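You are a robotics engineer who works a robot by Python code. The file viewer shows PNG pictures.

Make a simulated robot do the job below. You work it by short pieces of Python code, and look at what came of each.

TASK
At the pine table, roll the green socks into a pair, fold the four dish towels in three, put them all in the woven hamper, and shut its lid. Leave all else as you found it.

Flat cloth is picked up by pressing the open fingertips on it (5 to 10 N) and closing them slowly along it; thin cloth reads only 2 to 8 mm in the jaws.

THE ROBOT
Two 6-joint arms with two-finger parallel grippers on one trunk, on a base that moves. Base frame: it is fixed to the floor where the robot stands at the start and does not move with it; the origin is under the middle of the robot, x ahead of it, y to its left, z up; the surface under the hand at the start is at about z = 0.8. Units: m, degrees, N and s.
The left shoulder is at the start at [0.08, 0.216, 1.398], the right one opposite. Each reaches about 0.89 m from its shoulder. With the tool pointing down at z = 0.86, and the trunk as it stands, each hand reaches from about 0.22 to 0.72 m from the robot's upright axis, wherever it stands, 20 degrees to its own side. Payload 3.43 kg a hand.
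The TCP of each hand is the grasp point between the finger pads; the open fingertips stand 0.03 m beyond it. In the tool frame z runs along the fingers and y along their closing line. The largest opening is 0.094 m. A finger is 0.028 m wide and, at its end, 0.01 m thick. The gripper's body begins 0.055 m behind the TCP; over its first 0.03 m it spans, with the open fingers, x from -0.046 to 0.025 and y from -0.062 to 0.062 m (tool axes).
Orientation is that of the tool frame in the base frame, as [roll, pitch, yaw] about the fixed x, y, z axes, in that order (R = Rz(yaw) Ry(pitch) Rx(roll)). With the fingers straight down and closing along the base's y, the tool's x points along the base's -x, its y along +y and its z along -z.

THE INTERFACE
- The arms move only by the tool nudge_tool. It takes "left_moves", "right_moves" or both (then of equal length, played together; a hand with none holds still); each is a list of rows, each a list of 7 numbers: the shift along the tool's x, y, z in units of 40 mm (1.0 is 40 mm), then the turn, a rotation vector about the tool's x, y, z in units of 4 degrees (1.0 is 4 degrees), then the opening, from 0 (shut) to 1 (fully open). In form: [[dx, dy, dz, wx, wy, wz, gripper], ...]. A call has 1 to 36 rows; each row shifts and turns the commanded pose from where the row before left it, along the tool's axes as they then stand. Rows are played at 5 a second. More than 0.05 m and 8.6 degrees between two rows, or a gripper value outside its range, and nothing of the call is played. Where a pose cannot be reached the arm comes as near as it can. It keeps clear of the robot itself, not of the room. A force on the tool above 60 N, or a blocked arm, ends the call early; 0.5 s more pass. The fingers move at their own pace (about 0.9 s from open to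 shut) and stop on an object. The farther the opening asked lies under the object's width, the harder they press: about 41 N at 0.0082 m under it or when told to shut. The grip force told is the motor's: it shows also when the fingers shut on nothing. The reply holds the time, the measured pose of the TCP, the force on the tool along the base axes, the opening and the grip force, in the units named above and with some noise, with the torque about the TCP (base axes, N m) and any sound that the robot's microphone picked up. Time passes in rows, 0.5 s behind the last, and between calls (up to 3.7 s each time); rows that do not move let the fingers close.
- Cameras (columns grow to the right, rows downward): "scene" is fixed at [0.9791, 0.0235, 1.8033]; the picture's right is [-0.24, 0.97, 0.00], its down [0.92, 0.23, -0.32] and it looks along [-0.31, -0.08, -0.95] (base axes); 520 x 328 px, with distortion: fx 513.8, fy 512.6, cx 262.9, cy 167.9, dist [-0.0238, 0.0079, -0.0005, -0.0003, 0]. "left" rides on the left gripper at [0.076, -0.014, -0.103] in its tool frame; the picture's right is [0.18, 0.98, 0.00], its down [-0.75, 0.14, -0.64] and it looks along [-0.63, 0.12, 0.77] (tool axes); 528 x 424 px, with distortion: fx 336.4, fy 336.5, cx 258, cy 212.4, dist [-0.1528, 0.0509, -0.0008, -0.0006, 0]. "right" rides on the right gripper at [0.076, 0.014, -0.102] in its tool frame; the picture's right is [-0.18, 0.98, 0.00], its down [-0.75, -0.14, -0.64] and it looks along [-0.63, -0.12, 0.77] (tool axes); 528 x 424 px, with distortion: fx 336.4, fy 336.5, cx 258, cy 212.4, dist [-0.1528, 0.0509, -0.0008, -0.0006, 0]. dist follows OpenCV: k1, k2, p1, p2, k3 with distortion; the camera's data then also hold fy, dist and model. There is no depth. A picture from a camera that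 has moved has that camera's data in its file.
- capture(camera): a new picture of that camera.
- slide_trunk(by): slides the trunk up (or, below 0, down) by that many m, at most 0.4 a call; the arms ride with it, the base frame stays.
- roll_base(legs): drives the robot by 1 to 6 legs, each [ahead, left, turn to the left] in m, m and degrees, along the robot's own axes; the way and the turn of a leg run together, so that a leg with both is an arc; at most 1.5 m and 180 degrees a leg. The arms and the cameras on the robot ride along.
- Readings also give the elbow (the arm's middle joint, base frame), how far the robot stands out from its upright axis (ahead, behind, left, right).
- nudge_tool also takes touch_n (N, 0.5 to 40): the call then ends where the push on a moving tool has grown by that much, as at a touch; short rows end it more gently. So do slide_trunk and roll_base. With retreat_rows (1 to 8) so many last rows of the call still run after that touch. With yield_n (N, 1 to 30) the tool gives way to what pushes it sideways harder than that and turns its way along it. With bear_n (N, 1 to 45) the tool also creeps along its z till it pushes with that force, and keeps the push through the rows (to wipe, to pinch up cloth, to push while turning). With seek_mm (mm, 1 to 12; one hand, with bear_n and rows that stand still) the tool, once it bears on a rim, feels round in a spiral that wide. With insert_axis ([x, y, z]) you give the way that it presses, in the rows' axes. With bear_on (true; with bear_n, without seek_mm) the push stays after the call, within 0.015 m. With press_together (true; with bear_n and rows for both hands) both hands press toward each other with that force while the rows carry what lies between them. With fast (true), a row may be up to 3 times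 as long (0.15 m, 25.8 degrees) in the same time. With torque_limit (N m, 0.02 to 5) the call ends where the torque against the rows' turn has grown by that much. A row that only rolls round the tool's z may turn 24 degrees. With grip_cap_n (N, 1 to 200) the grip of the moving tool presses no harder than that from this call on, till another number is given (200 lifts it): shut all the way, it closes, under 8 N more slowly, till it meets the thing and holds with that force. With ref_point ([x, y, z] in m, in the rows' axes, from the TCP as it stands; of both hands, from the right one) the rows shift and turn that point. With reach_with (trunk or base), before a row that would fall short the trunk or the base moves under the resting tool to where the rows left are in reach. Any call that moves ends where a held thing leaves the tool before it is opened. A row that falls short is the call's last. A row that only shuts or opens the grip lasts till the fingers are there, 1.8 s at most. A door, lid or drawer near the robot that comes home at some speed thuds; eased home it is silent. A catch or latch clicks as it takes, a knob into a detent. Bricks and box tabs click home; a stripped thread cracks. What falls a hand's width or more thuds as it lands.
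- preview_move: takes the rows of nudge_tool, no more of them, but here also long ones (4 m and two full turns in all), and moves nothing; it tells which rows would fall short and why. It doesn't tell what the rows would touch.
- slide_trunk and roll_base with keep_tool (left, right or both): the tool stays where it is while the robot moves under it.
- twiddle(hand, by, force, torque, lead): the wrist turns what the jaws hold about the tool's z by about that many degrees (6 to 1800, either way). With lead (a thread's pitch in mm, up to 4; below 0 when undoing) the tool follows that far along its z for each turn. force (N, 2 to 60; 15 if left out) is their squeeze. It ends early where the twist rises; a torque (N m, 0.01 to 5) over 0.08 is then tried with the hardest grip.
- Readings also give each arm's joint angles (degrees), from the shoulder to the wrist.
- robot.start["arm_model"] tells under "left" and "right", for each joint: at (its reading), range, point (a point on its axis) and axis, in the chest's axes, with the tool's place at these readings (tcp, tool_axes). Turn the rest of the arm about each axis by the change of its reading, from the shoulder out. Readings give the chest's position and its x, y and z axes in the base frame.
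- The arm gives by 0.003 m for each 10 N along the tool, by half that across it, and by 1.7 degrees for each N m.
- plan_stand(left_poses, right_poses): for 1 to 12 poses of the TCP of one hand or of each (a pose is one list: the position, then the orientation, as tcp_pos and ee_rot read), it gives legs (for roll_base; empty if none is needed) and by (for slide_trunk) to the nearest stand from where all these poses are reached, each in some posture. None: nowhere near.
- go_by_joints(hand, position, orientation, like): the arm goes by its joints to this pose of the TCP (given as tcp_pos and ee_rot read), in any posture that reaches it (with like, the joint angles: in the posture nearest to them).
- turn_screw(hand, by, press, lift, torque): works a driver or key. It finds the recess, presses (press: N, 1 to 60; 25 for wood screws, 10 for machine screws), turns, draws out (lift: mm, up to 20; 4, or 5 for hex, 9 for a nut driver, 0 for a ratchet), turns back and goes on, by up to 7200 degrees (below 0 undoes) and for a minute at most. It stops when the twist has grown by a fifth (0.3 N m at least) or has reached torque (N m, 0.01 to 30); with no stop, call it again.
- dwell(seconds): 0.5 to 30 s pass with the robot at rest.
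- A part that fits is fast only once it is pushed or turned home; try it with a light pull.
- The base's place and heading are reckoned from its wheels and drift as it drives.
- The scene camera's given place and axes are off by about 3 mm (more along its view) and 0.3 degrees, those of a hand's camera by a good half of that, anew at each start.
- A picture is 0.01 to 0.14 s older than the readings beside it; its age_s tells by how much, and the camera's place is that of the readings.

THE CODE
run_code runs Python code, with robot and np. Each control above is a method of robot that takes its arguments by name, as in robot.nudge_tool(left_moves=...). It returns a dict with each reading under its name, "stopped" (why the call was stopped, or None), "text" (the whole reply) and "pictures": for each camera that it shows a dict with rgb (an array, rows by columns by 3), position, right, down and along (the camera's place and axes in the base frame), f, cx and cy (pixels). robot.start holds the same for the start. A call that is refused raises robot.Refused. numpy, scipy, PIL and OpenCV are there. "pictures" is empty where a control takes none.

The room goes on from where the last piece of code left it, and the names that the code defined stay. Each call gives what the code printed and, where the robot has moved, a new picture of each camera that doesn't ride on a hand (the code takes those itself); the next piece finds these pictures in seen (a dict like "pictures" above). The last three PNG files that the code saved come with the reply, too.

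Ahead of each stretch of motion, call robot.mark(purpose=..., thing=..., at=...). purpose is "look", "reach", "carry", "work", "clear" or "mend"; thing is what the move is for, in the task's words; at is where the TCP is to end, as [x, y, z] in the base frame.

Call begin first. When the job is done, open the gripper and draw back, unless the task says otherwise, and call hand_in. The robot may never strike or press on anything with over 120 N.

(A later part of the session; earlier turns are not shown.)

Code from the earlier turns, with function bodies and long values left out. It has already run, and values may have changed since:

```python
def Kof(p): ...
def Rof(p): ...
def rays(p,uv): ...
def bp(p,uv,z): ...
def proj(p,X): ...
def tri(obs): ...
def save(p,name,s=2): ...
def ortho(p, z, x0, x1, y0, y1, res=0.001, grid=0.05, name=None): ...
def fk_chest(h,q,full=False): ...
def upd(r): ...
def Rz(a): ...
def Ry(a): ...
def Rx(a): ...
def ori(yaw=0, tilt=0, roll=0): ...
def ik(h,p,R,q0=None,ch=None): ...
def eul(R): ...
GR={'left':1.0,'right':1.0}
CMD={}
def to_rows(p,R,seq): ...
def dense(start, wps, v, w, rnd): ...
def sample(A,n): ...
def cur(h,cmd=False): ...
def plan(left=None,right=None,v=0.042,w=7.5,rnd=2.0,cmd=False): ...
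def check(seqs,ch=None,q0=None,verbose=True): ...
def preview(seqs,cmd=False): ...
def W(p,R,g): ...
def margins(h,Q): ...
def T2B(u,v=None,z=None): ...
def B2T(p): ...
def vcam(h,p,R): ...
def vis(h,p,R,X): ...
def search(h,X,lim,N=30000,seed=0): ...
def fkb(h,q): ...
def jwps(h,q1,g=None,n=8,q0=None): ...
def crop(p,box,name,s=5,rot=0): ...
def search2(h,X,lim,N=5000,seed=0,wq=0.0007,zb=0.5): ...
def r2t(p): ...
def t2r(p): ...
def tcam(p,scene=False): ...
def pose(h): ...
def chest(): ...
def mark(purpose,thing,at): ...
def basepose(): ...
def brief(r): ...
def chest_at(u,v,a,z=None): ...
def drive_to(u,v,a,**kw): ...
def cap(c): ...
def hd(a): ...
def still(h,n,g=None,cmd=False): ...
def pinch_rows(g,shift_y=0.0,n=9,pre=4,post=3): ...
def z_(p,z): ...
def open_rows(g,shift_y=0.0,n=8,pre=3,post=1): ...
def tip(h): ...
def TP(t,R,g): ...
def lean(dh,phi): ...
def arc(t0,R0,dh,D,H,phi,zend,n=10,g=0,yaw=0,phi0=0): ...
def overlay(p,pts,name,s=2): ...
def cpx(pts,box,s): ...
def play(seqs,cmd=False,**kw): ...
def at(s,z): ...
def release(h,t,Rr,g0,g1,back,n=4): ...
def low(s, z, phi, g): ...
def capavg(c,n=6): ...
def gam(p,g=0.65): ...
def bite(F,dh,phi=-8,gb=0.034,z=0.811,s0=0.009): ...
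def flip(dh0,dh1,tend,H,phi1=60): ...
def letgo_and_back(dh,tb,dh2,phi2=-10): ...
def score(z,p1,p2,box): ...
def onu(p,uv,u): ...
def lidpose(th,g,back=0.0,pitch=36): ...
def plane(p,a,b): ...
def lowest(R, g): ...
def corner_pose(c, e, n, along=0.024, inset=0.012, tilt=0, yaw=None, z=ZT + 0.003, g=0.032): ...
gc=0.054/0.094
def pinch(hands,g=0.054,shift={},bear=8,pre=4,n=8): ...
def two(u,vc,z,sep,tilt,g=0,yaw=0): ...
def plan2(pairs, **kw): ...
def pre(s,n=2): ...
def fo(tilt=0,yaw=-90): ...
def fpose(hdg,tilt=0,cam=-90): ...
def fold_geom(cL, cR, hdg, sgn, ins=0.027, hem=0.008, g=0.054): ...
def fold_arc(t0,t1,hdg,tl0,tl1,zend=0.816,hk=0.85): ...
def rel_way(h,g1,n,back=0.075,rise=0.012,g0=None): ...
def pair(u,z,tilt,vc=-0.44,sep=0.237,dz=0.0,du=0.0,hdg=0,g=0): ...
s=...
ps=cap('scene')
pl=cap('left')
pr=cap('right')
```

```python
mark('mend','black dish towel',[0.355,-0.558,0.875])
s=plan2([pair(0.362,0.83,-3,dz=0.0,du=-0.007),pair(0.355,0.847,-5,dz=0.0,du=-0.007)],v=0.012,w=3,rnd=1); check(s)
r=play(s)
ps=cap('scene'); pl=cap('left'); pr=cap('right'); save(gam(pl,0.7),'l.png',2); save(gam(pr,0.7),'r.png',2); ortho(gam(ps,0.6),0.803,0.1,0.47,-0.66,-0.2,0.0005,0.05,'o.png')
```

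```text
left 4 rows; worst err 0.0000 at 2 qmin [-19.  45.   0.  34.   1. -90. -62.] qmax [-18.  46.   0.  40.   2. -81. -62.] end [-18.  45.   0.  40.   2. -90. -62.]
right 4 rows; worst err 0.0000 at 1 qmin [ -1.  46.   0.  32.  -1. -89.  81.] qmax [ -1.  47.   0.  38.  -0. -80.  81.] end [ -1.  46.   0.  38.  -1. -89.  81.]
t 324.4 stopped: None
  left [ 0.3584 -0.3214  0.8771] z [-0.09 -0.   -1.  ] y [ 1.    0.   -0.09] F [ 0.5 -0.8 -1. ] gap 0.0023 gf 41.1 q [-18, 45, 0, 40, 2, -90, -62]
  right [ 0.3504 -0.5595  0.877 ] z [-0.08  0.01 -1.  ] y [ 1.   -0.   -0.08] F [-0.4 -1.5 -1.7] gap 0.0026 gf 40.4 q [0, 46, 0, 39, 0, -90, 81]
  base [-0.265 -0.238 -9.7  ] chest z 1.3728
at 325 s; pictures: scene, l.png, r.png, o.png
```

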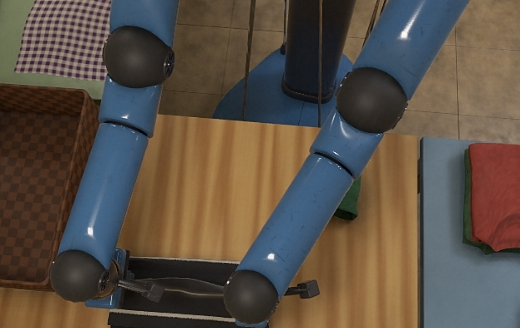

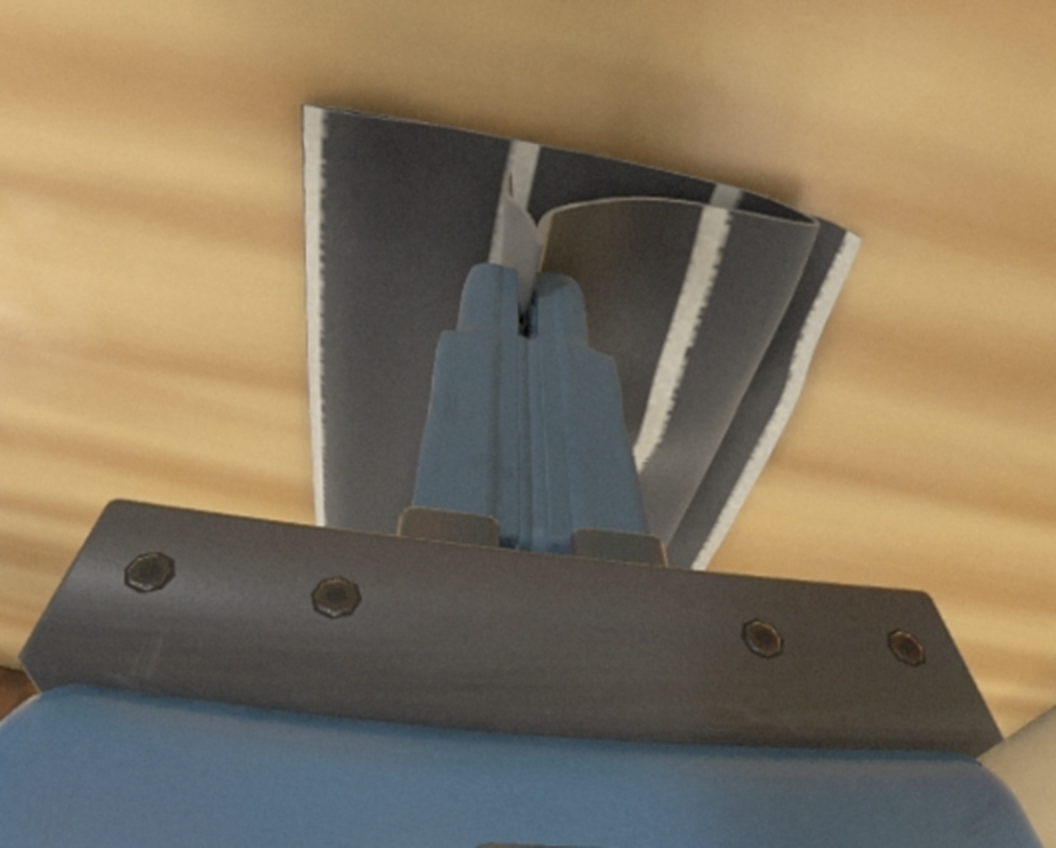

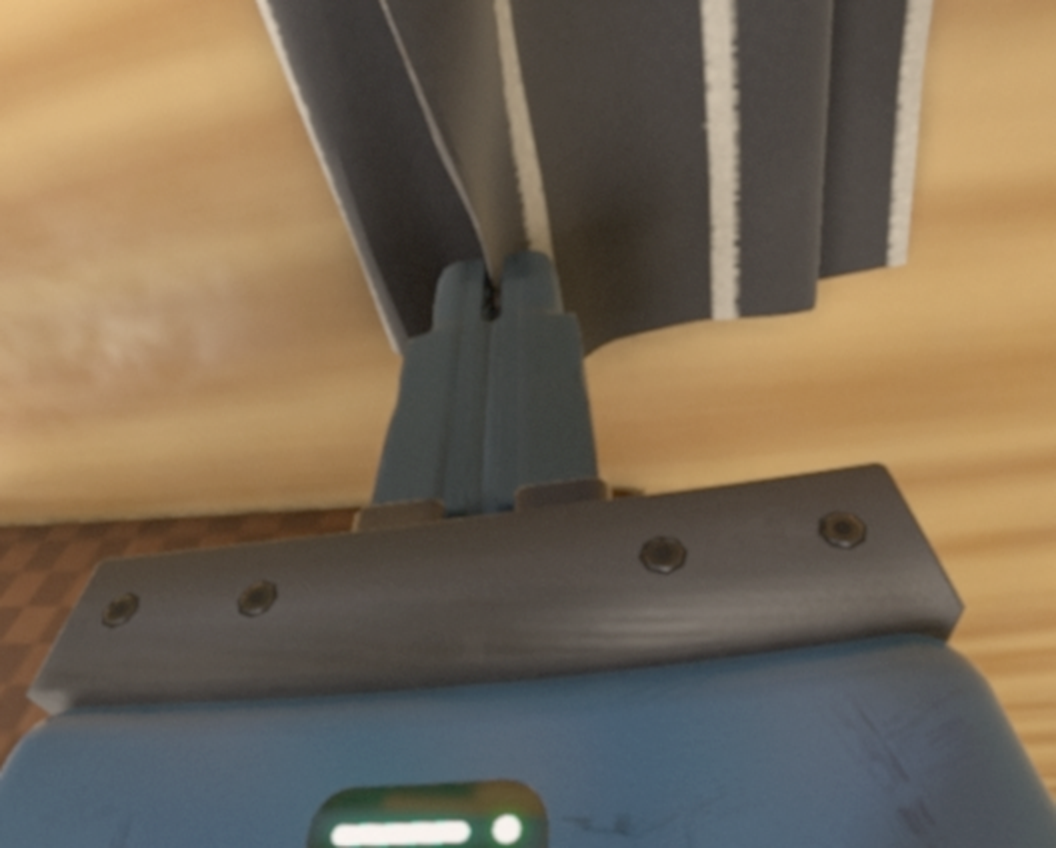

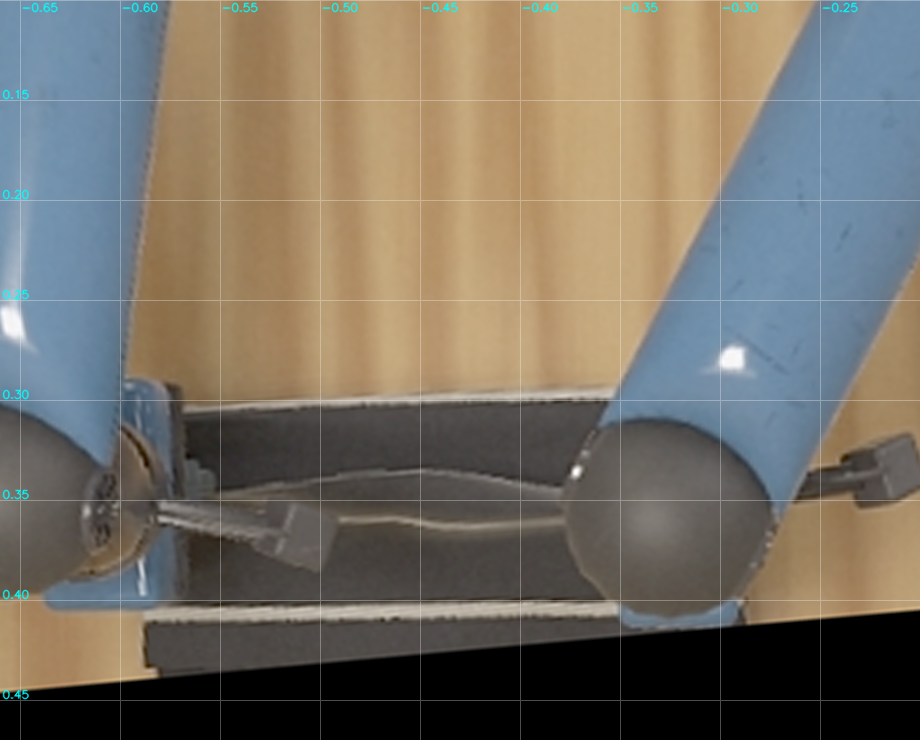

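```python
s=plan2([pair(0.358,0.838,-5,du=-0.007),pair(0.374,0.820,-3,du=-0.009),pair(0.375,0.814,-1,du=-0.010)],v=0.009,w=3,rnd=1); check(s)
r=play(s)
ps=cap('scene'); pl=cap('left'); pr=cap('right'); save(gam(pl,0.7),'l.png',2); save(gam(pr,0.7),'r.png',2); ortho(gam(ps,0.6),0.803,0.1,0.47,-0.66,-0.2,0.0005,0.05,'o.png')
```

```text
left 6 rows; worst err 0.0000 at 3 qmin [-18.  46.   0.  17.   0. -88. -63.] qmax [-18.  54.   0.  38.   2. -73. -62.] end [-18.  52.   0.  21.   0. -74. -62.]
right 6 rows; worst err 0.0002 at 4 qmin [ -1.  47.   0.  12.  -1. -88.  81.] qmax [ -1.  56.   0.  37.  -0. -71.  81.] end [ -1.  52.   0.  21.  -0. -74.  81.]
t 326.5 stopped: None
  left [ 0.3756 -0.3214  0.8458] z [-0.02  0.   -1.  ] y [ 1.    0.   -0.02] F [ 0.2 -0.3  5.4] gap 0.0023 gf 41.0 q [-18, 52, 0, 21, 0, -74, -62]
  right [ 0.3656 -0.5583  0.8455] z [-0.02 -0.01 -1.  ] y [ 1.    0.   -0.02] F [ 0.7 -1.   4.4] gap 0.0026 gf 41.5 q [-1, 52, 0, 22, 0, -74, 81]
  base [-0.265 -0.238 -9.7  ] chest z 1.3729
at 327 s; pictures: scene, l.png, r.png, o.png
```

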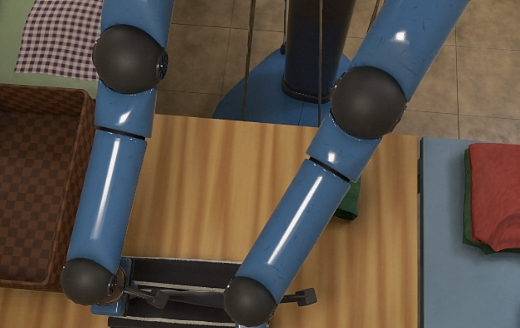

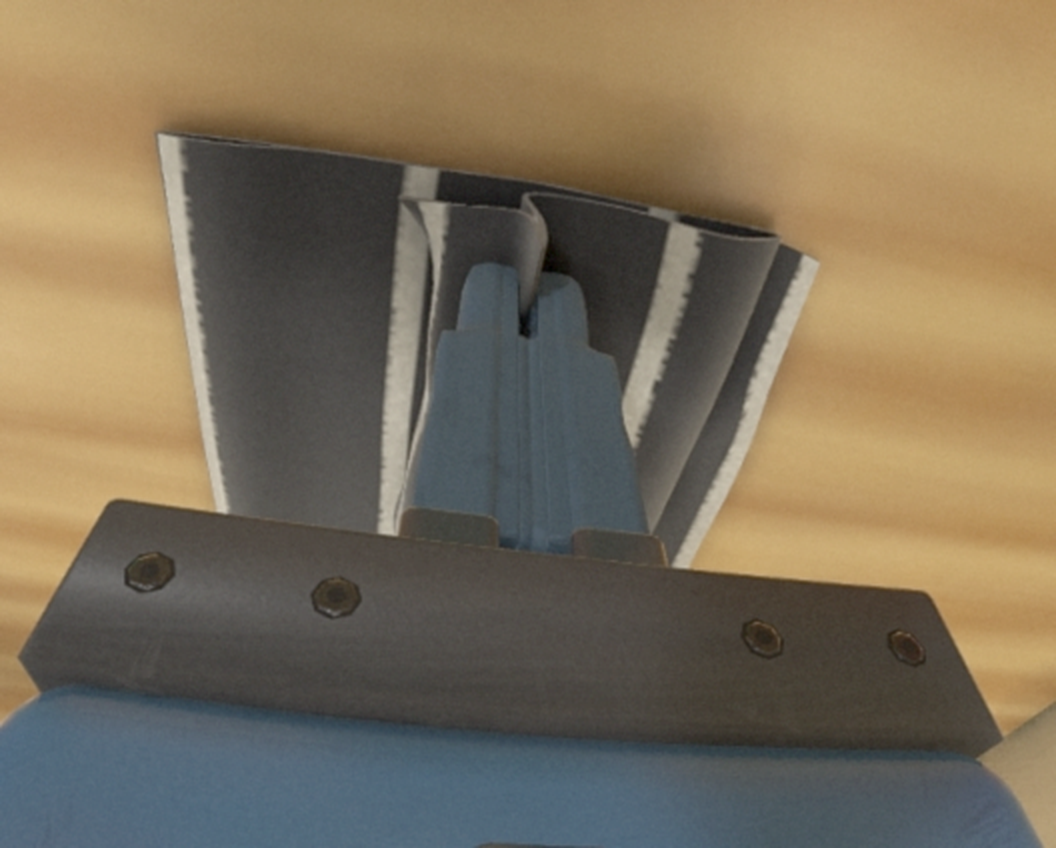

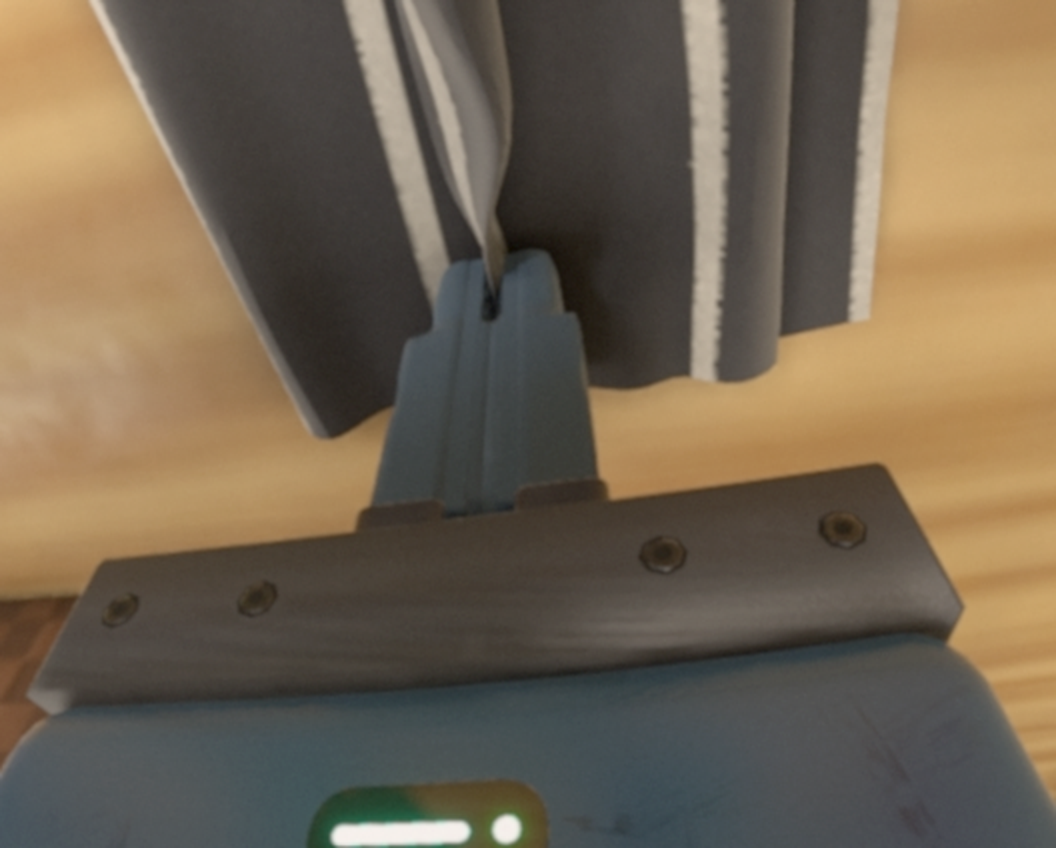

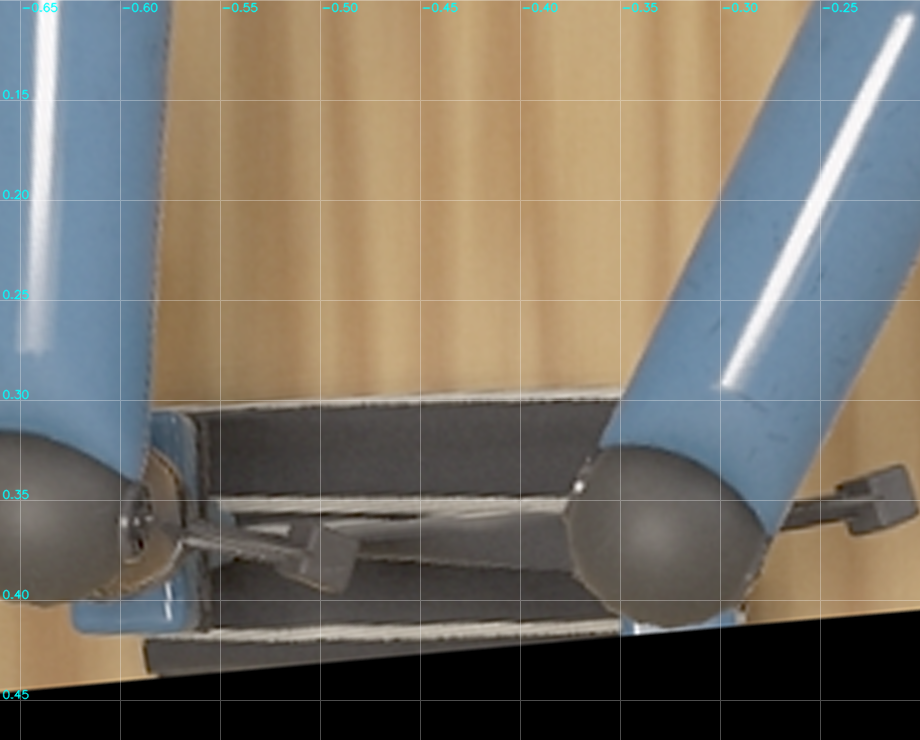

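```python
s=plan2([pair(0.361,0.8125,-0.5,du=-0.008),pair(0.360,0.808,-0.5,du=-0.008)],v=0.008,w=3,rnd=1)
r=play(s,quiet=True)
g=0.046/0.094
r=upd(robot.nudge_tool(left_moves=open_rows(g,-0.022),right_moves=open_rows(g,-0.022),bear_n=3)); GR['left']=GR['right']=g; CMD.clear(); brief(r)
ps=cap('scene'); pl=cap('left'); pr=cap('right'); save(gam(pl,0.7),'l.png',2); save(gam(pr,0.7),'r.png',2); ortho(gam(ps,0.6),0.803,0.1,0.47,-0.66,-0.2,0.0005,0.05,'o.png')
```

```text
t 330.6 stopped: None
  left [ 0.3382 -0.3215  0.8358] z [-0.01  0.01 -1.  ] y [ 1.    0.   -0.01] F [ 2.  -1.2  0.8] gap 0.0458 gf 0.1 q [-20, 39, 0, 45, 0, -84, -60]
  right [ 0.3299 -0.5581  0.8367] z [-0.01  0.   -1.  ] y [ 1.    0.   -0.01] F [-0.1 -2.1 -1.7] gap 0.0458 gf 0.1 q [0, 38, 0, 47, 0, -85, 80]
  base [-0.265 -0.238 -9.7  ] chest z 1.3728
at 331 s; pictures: scene, l.png, r.png, o.png
```

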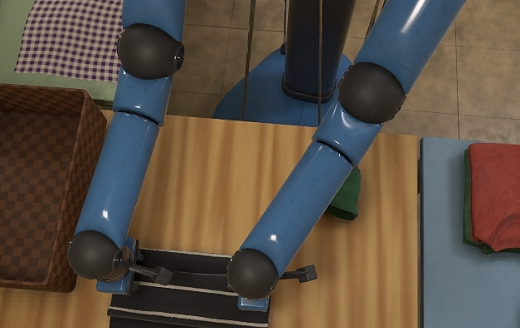

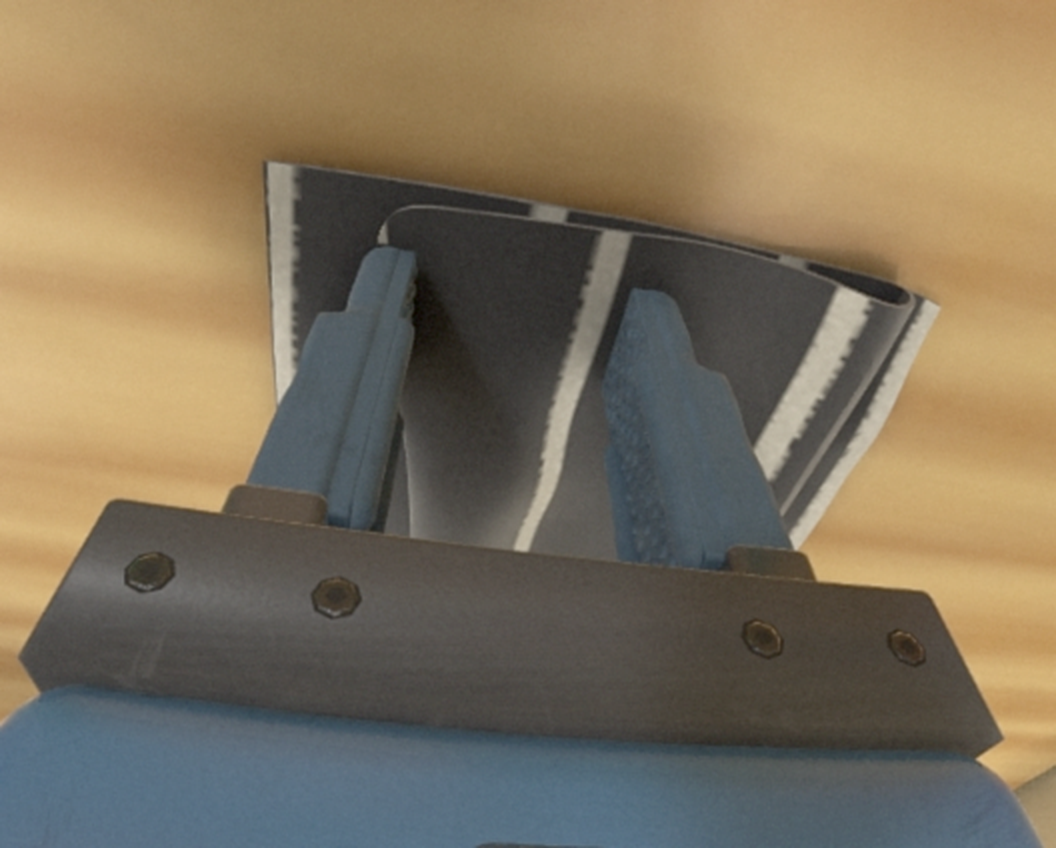

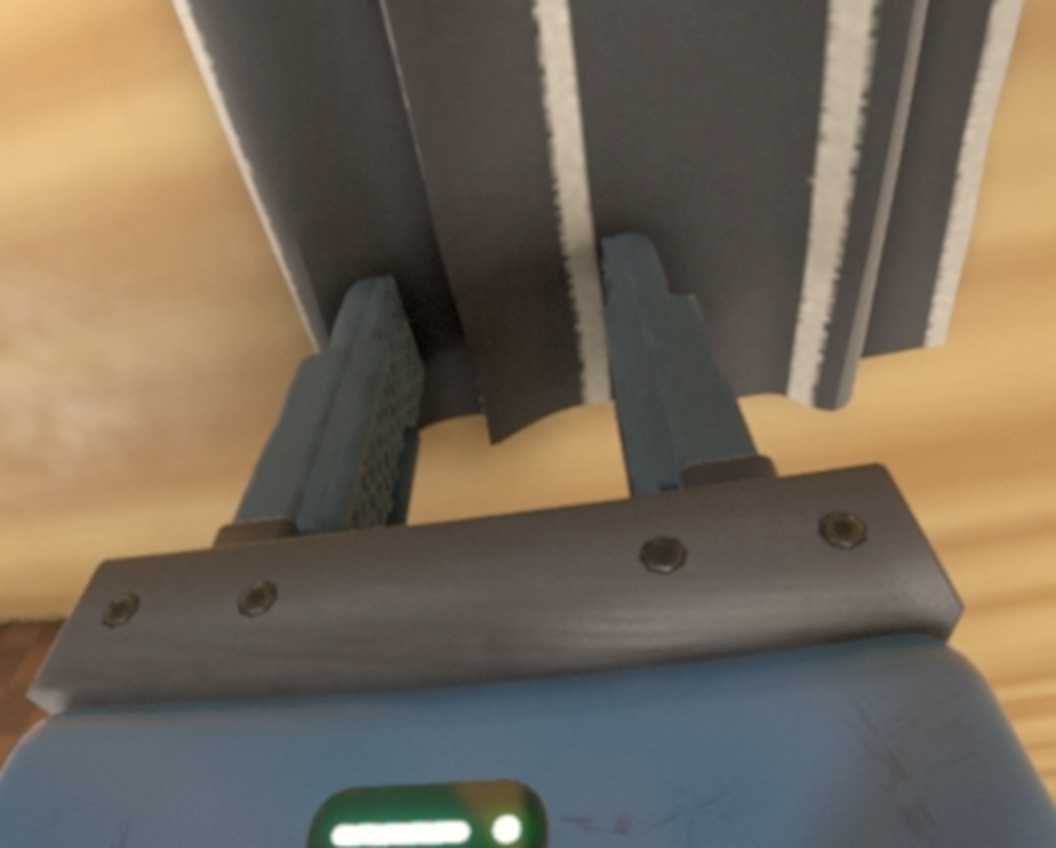

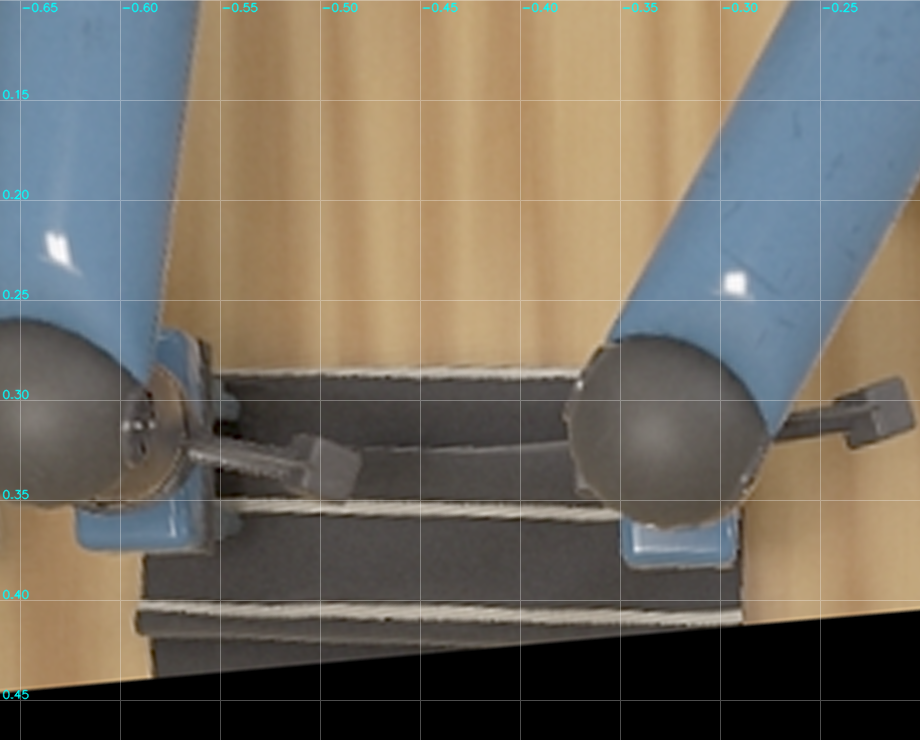

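```python
mark('clear','black dish towel',[0.33,-0.558,0.91])
s=plan2([(TP(tip('left')+[0,0,0.03],fpose(0,0),g),TP(tip('right')+[0,0,0.03],fpose(0,0),g)),(TP(tip('left')+[0,0.03,0.075],fpose(0,5),gc),TP(tip('right')+[0,0.01,0.075],fpose(0,5),gc))],v=0.02,rnd=1)
r=play(s,quiet=True)
ps=cap('scene'); pl=capavg('left',3); pr=capavg('right',3); save(gam(pl,0.6),'l.png',2); save(gam(pr,0.6),'r.png',2); ortho(gam(ps,0.6),0.803,0.1,0.47,-0.66,-0.2,0.0005,0.05,'o.png')
```

```text
at 332 s; pictures: scene, l.png, r.png, o.png
```

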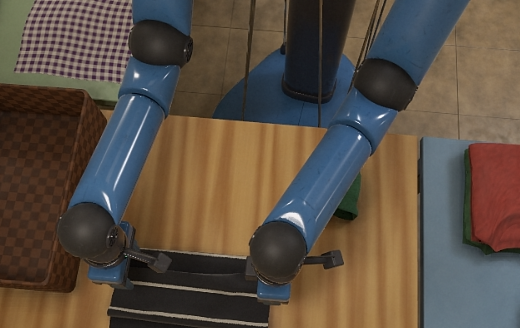

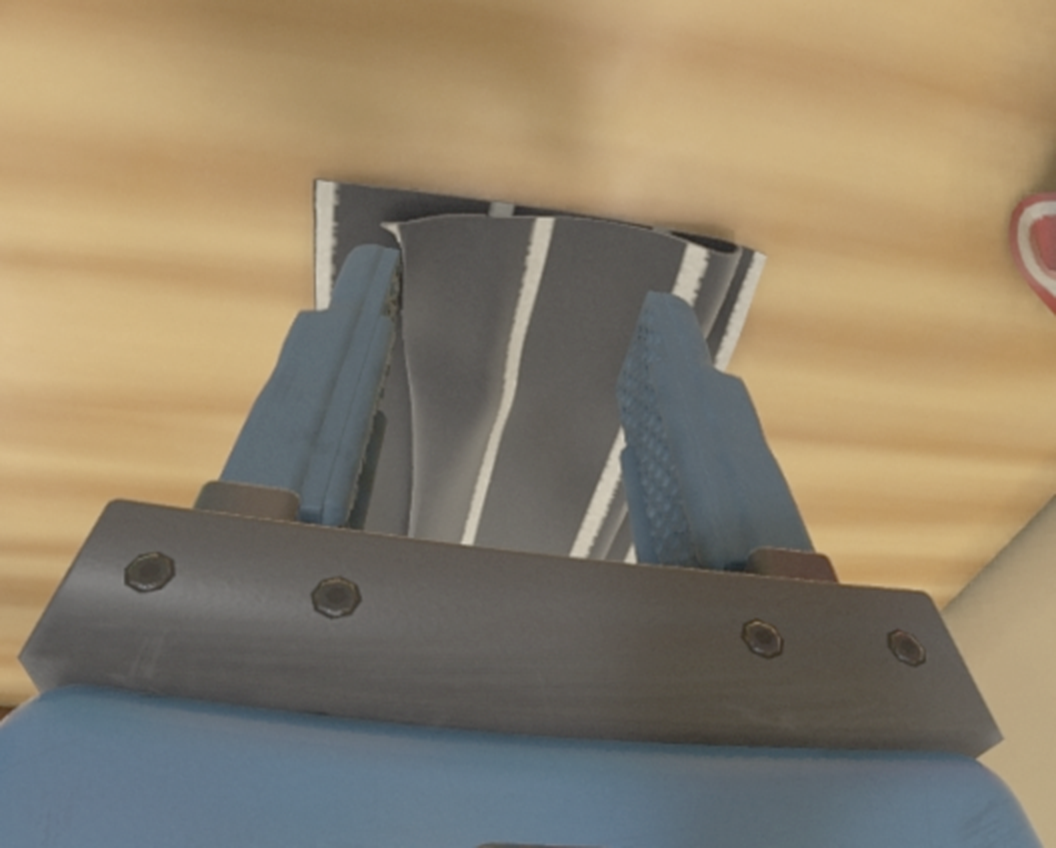

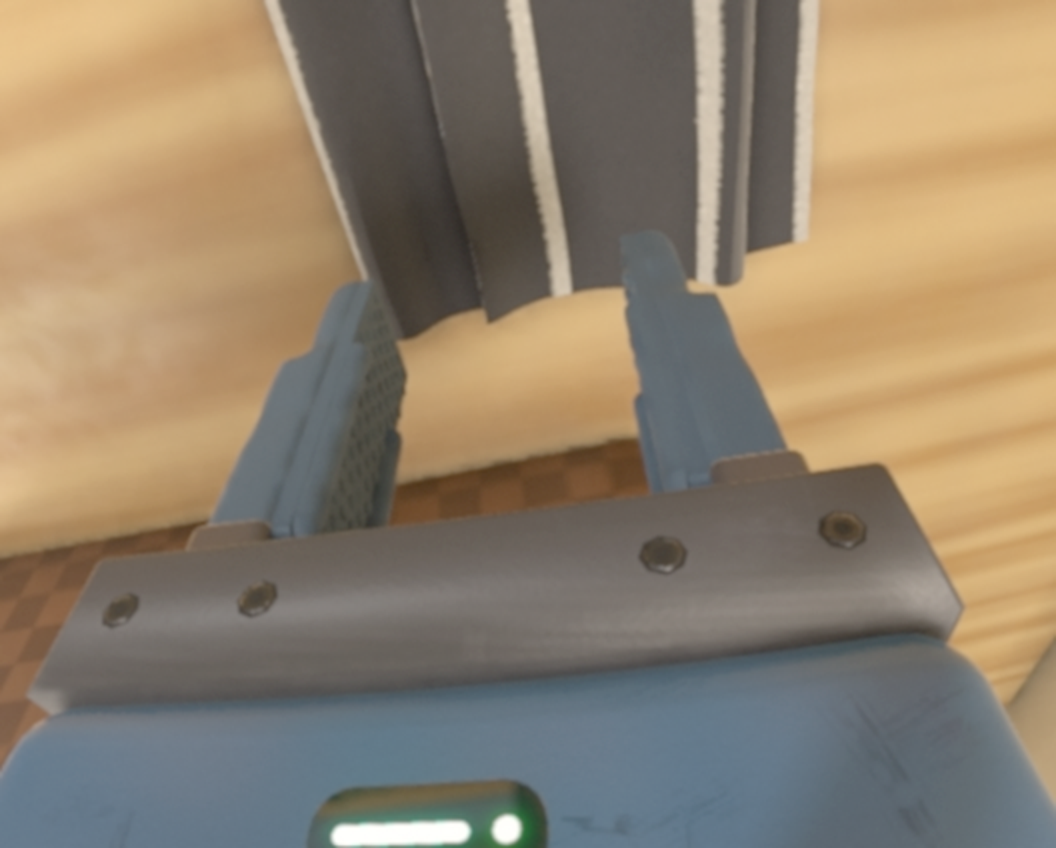

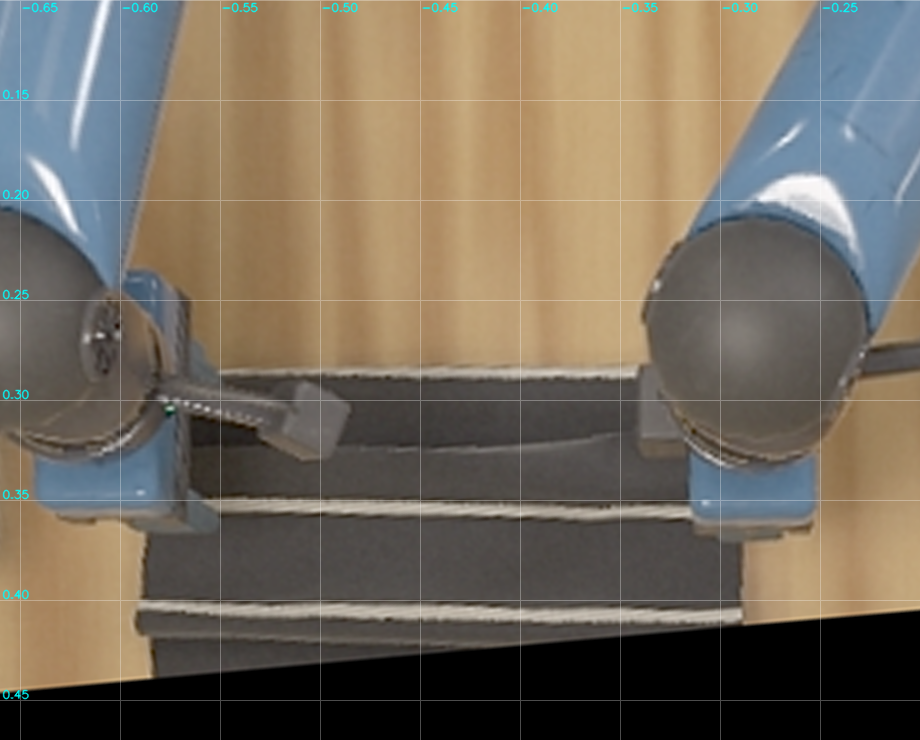

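```python
crop(gam(pl,0.5),(140,75,400,280),'l.png',4); crop(gam(pr,0.5),(130,0,420,190),'r.png',4)
pa=capavg('scene',8); crop(gam(pa,0.45),(95,235,290,328),'s.png',6)
print(pl['position'],pr['position'])
for z in (0.805,0.82,0.835): print(z,bp(pr,(245,161),z),bp(pr,(281,147),z),bp(pl,(191,111),z),bp(pl,(273,109),z))
```

```text
[ 0.311  -0.2135  1.0114] [ 0.3343 -0.4725  1.0146]
0.805 [[ 0.3186 -0.5938  0.805 ]] [[ 0.3456 -0.5885  0.805 ]] [[ 0.3026 -0.3077  0.805 ]] [[ 0.3551 -0.2987  0.805 ]]
0.82 [[ 0.3197 -0.5851  0.82  ]] [[ 0.3447 -0.5802  0.82  ]] [[ 0.3032 -0.3009  0.82  ]] [[ 0.3519 -0.2925  0.82  ]]
0.835 [[ 0.3208 -0.5764  0.835 ]] [[ 0.3439 -0.5719  0.835 ]] [[ 0.3039 -0.294   0.835 ]] [[ 0.3487 -0.2863  0.835 ]]
at 332 s; pictures: l.png, r.png, s.png
```

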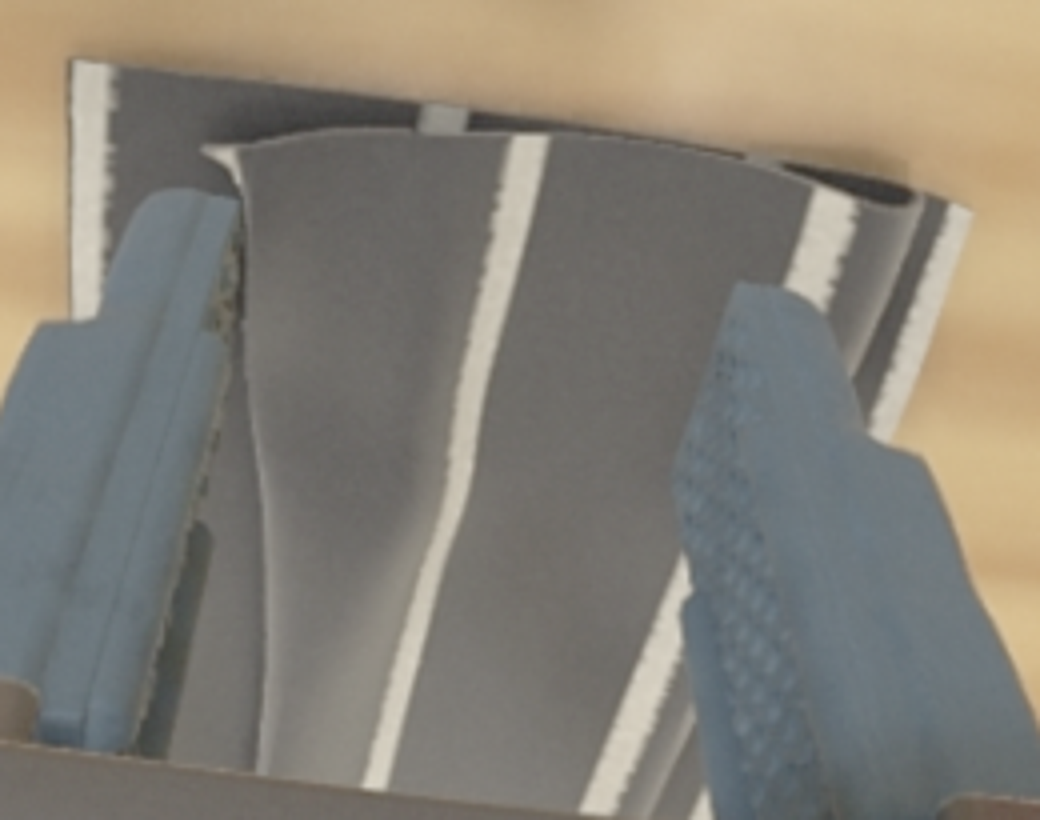

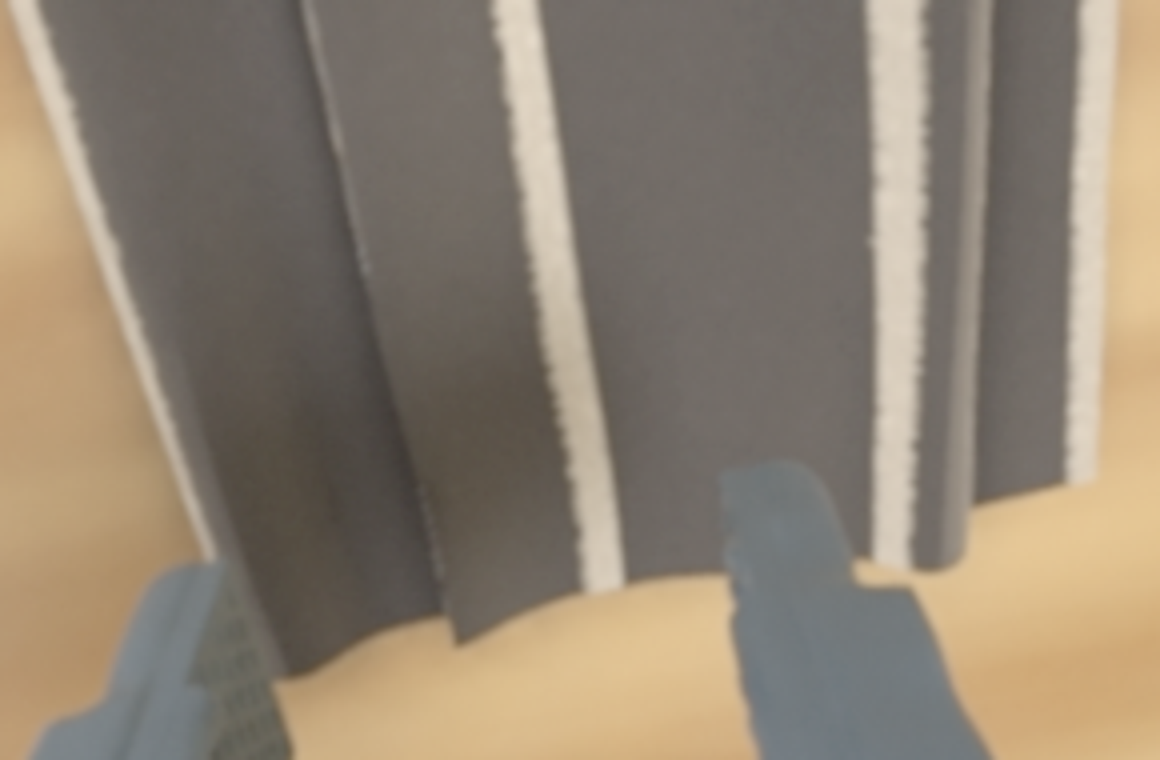

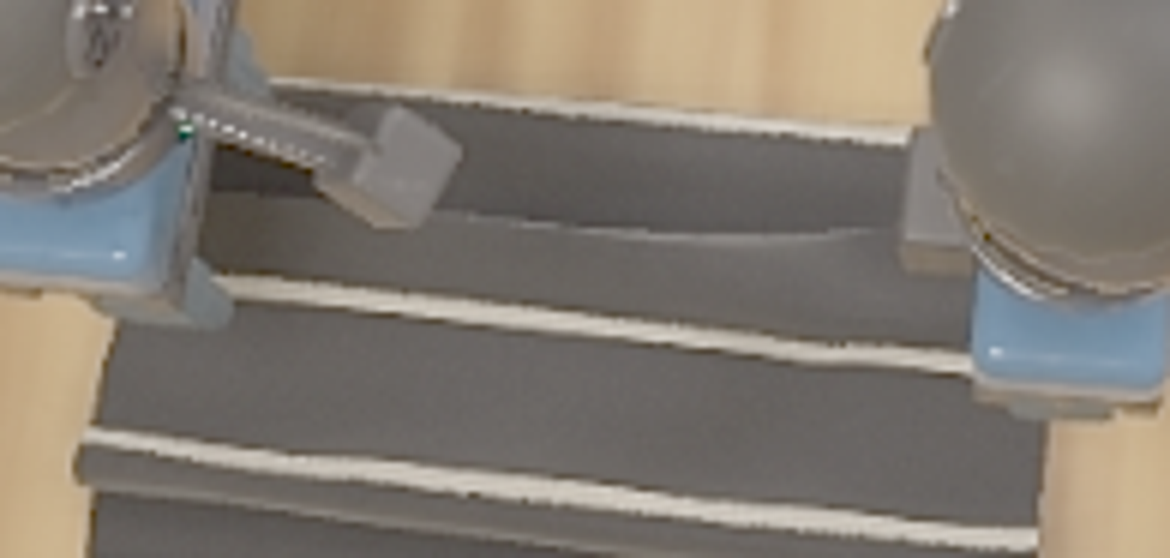

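```python
mark('reach','red dish towel',[0.51,-0.17,1.03])
s=plan(left=[TP([0.40,-0.24,0.96],fpose(0,15),gc),TP([0.53,-0.16,1.0],fpose(0,30),gc)],right=[TP([0.36,-0.50,1.0],fpose(0,25),gc)],v=0.04); check(s)
r=play(s)
pl=capavg('left',4); pr=capavg('right',2); save(gam(pl,0.7),'l.png',2); RL1=pl
ortho(gam(pl,0.7),0.81,0.42,0.72,-0.38,0.05,0.0004,0.05,'o.png')
```

```text
left 9 rows; worst err 0.0000 at 5 qmin [ -18.   30.    0.   70.   -6. -101.  -79.] qmax [ -2.  41.   0.  81.  -2. -82. -63.] end [ -2.  41.   0.  70.  -6. -82. -79.]
right 9 rows; worst err 0.0000 at 8 qmin [ -6.  28.   0.  71.   1. -99.  82.] qmax [ -1.  32.   0.  96.   2. -98.  87.] end [ -6.  28.   0.  96.   2. -99.  87.]
t 334.5 stopped: None
  left [ 0.5145 -0.1602  1.0267] z [ 0.5   0.   -0.87] y [0.87 0.   0.5 ] F [ 0.2 -3.3 -0.7] gap 0.0528 gf 0.0 q [-2, 41, 0, 70, -6, -82, -78]
  right [ 0.3464 -0.4987  1.0278] z [ 0.42 -0.   -0.91] y [0.91 0.   0.42] F [-0.9 -0.7 -2.4] gap 0.0539 gf 0.1 q [-6, 27, 0, 96, 2, -99, 86]
  base [-0.265 -0.238 -9.7  ] chest z 1.3728
at 334 s; pictures: scene, l.png, o.png
```

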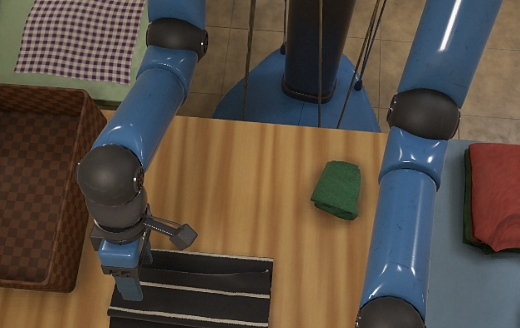

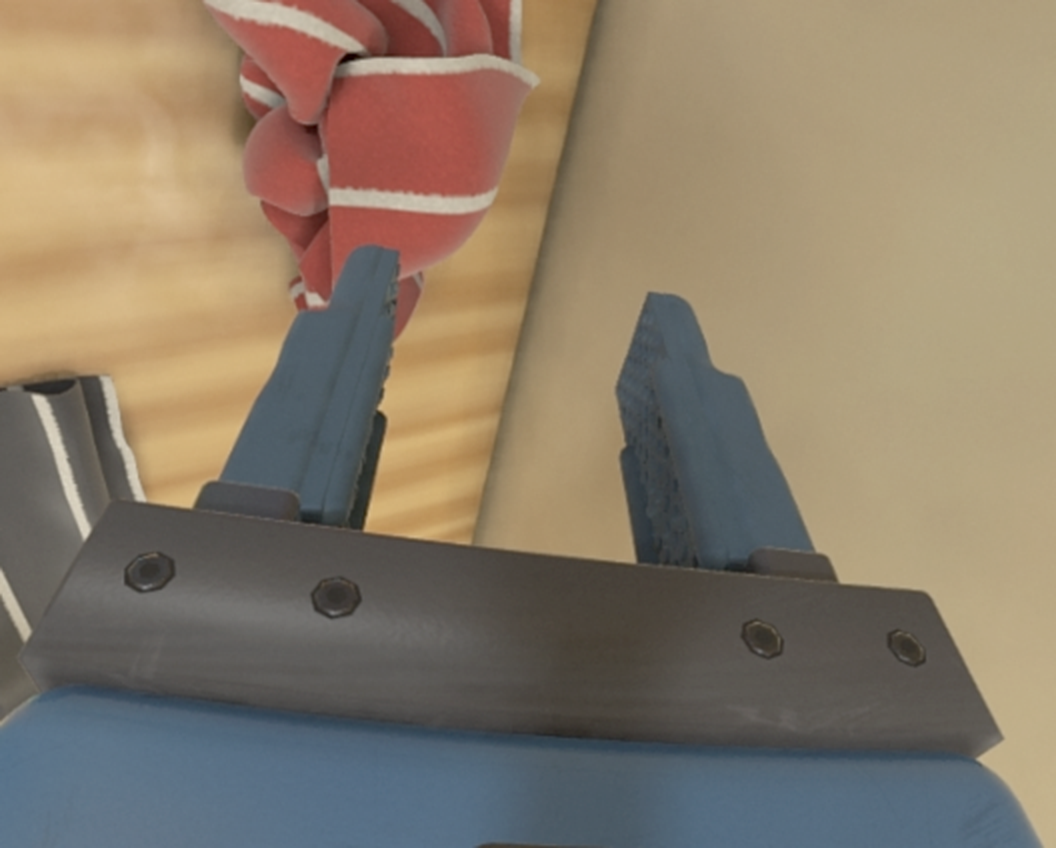

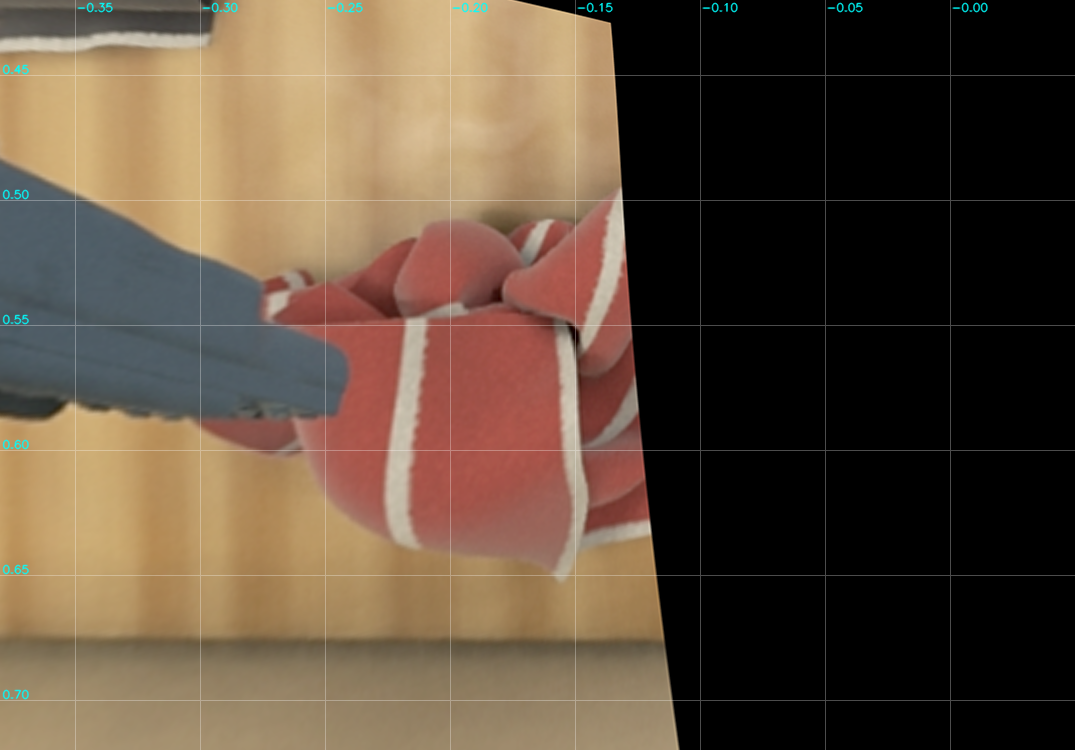

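```python
pl=capavg('left',8); RL1=pl
crop(gam(pl,0.65),(100,0,280,150),'l.png',6)
crop(gam(L2t,0.7),(0,0,528,424),'old.png',2)
print(L2t['position'],L2t['along'])
```

```text
[0.1266 0.0123 1.3008] [ 0.8578  0.1125 -0.5016]
at 334 s; pictures: l.png, old.png
```

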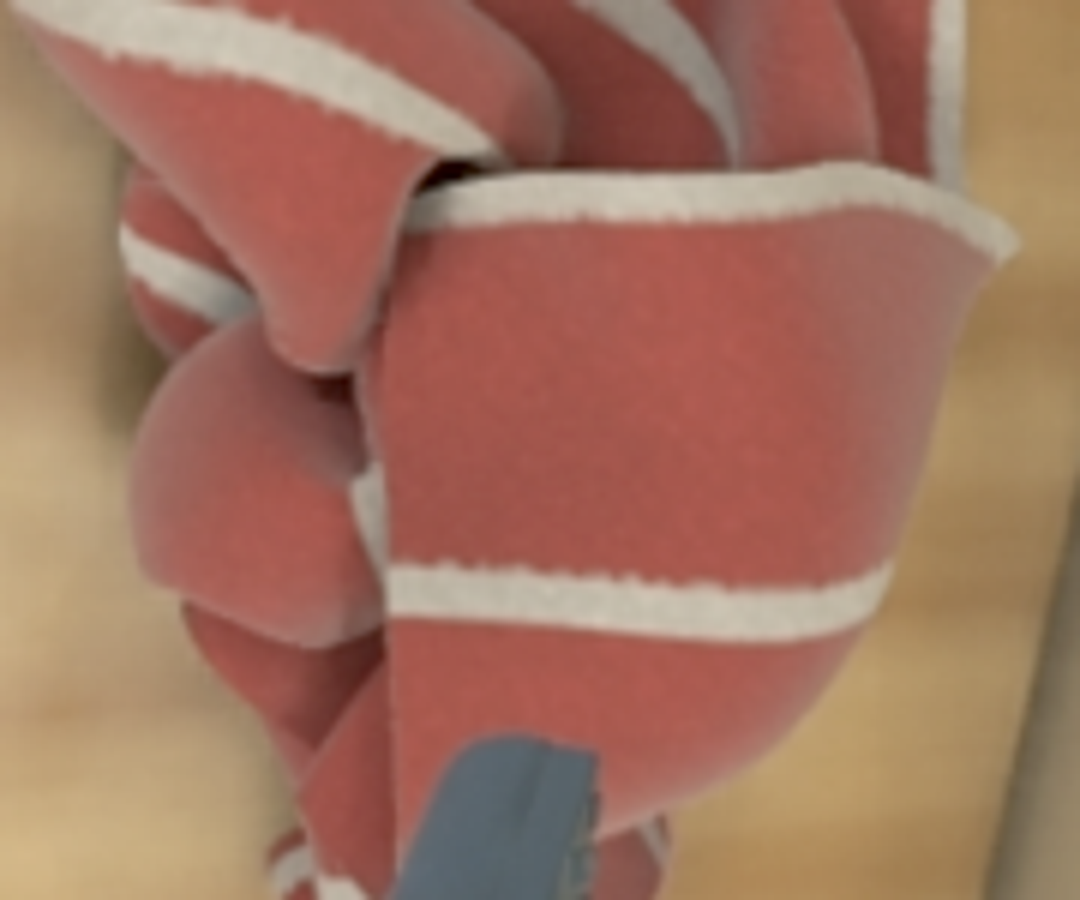

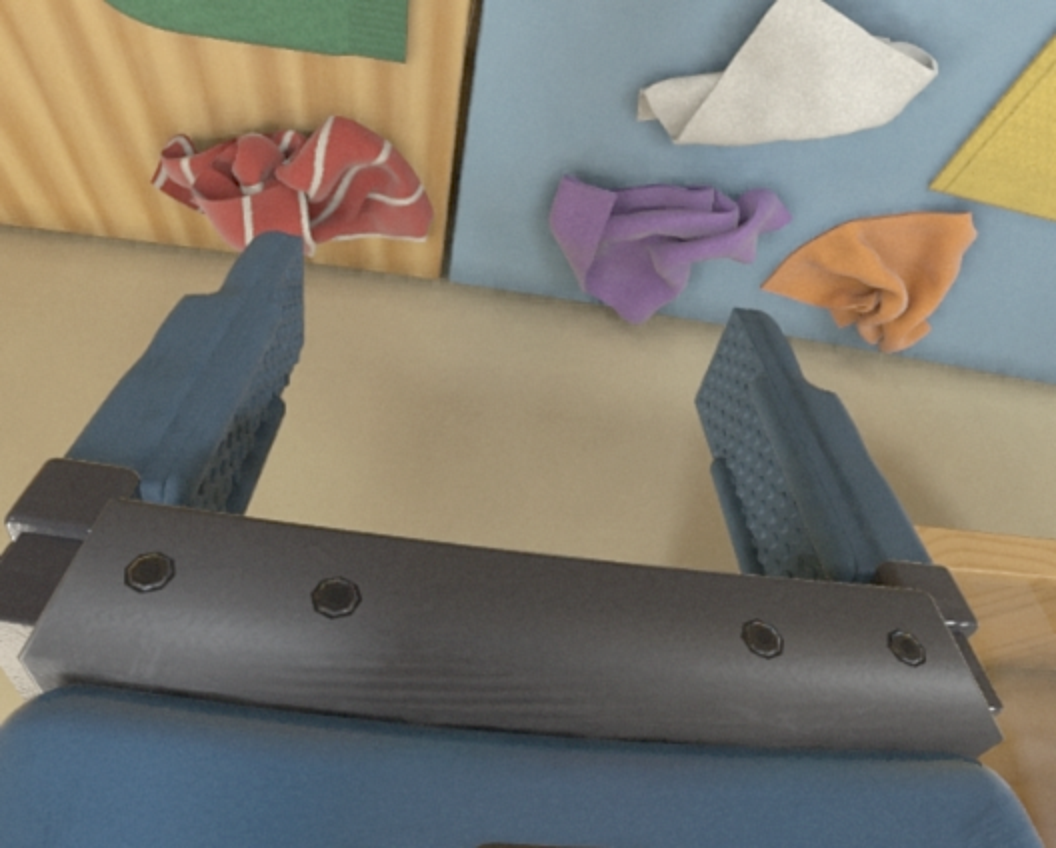

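```python
crop(gam(L2t,0.7),(65,50,225,140),'old.png',7)
print(tri([(L2t,(155.5,128)),(RL1,(269.5,41))]))
print('A2',bp(L2t,(213,120),0.803),'hem',bp(L2t,(160,121),0.803),bp(RL1,(260,5),0.803), 'side',bp(L2t,(217,103),0.803))
print('corner B',bp(L2t,(75.5,91),0.803))
print(tri([(L2t,(151,97)),(RL1,(168,35))]))
```

```text
(array([ 0.6249, -0.1396,  0.8521]), [0.006605228309419504, 0.006605228309419465])
A2 [[ 0.6313 -0.0267  0.803 ]] hem [[ 0.6564 -0.1372  0.803 ]] [[ 0.6385 -0.1252  0.803 ]] side [[ 0.584  -0.0215  0.803 ]]
corner B [[ 0.603 -0.303  0.803]]
(array([ 0.5284, -0.1344,  0.8724]), [0.006534130082312697, 0.006534130082312779])
at 334 s; pictures: old.png
```

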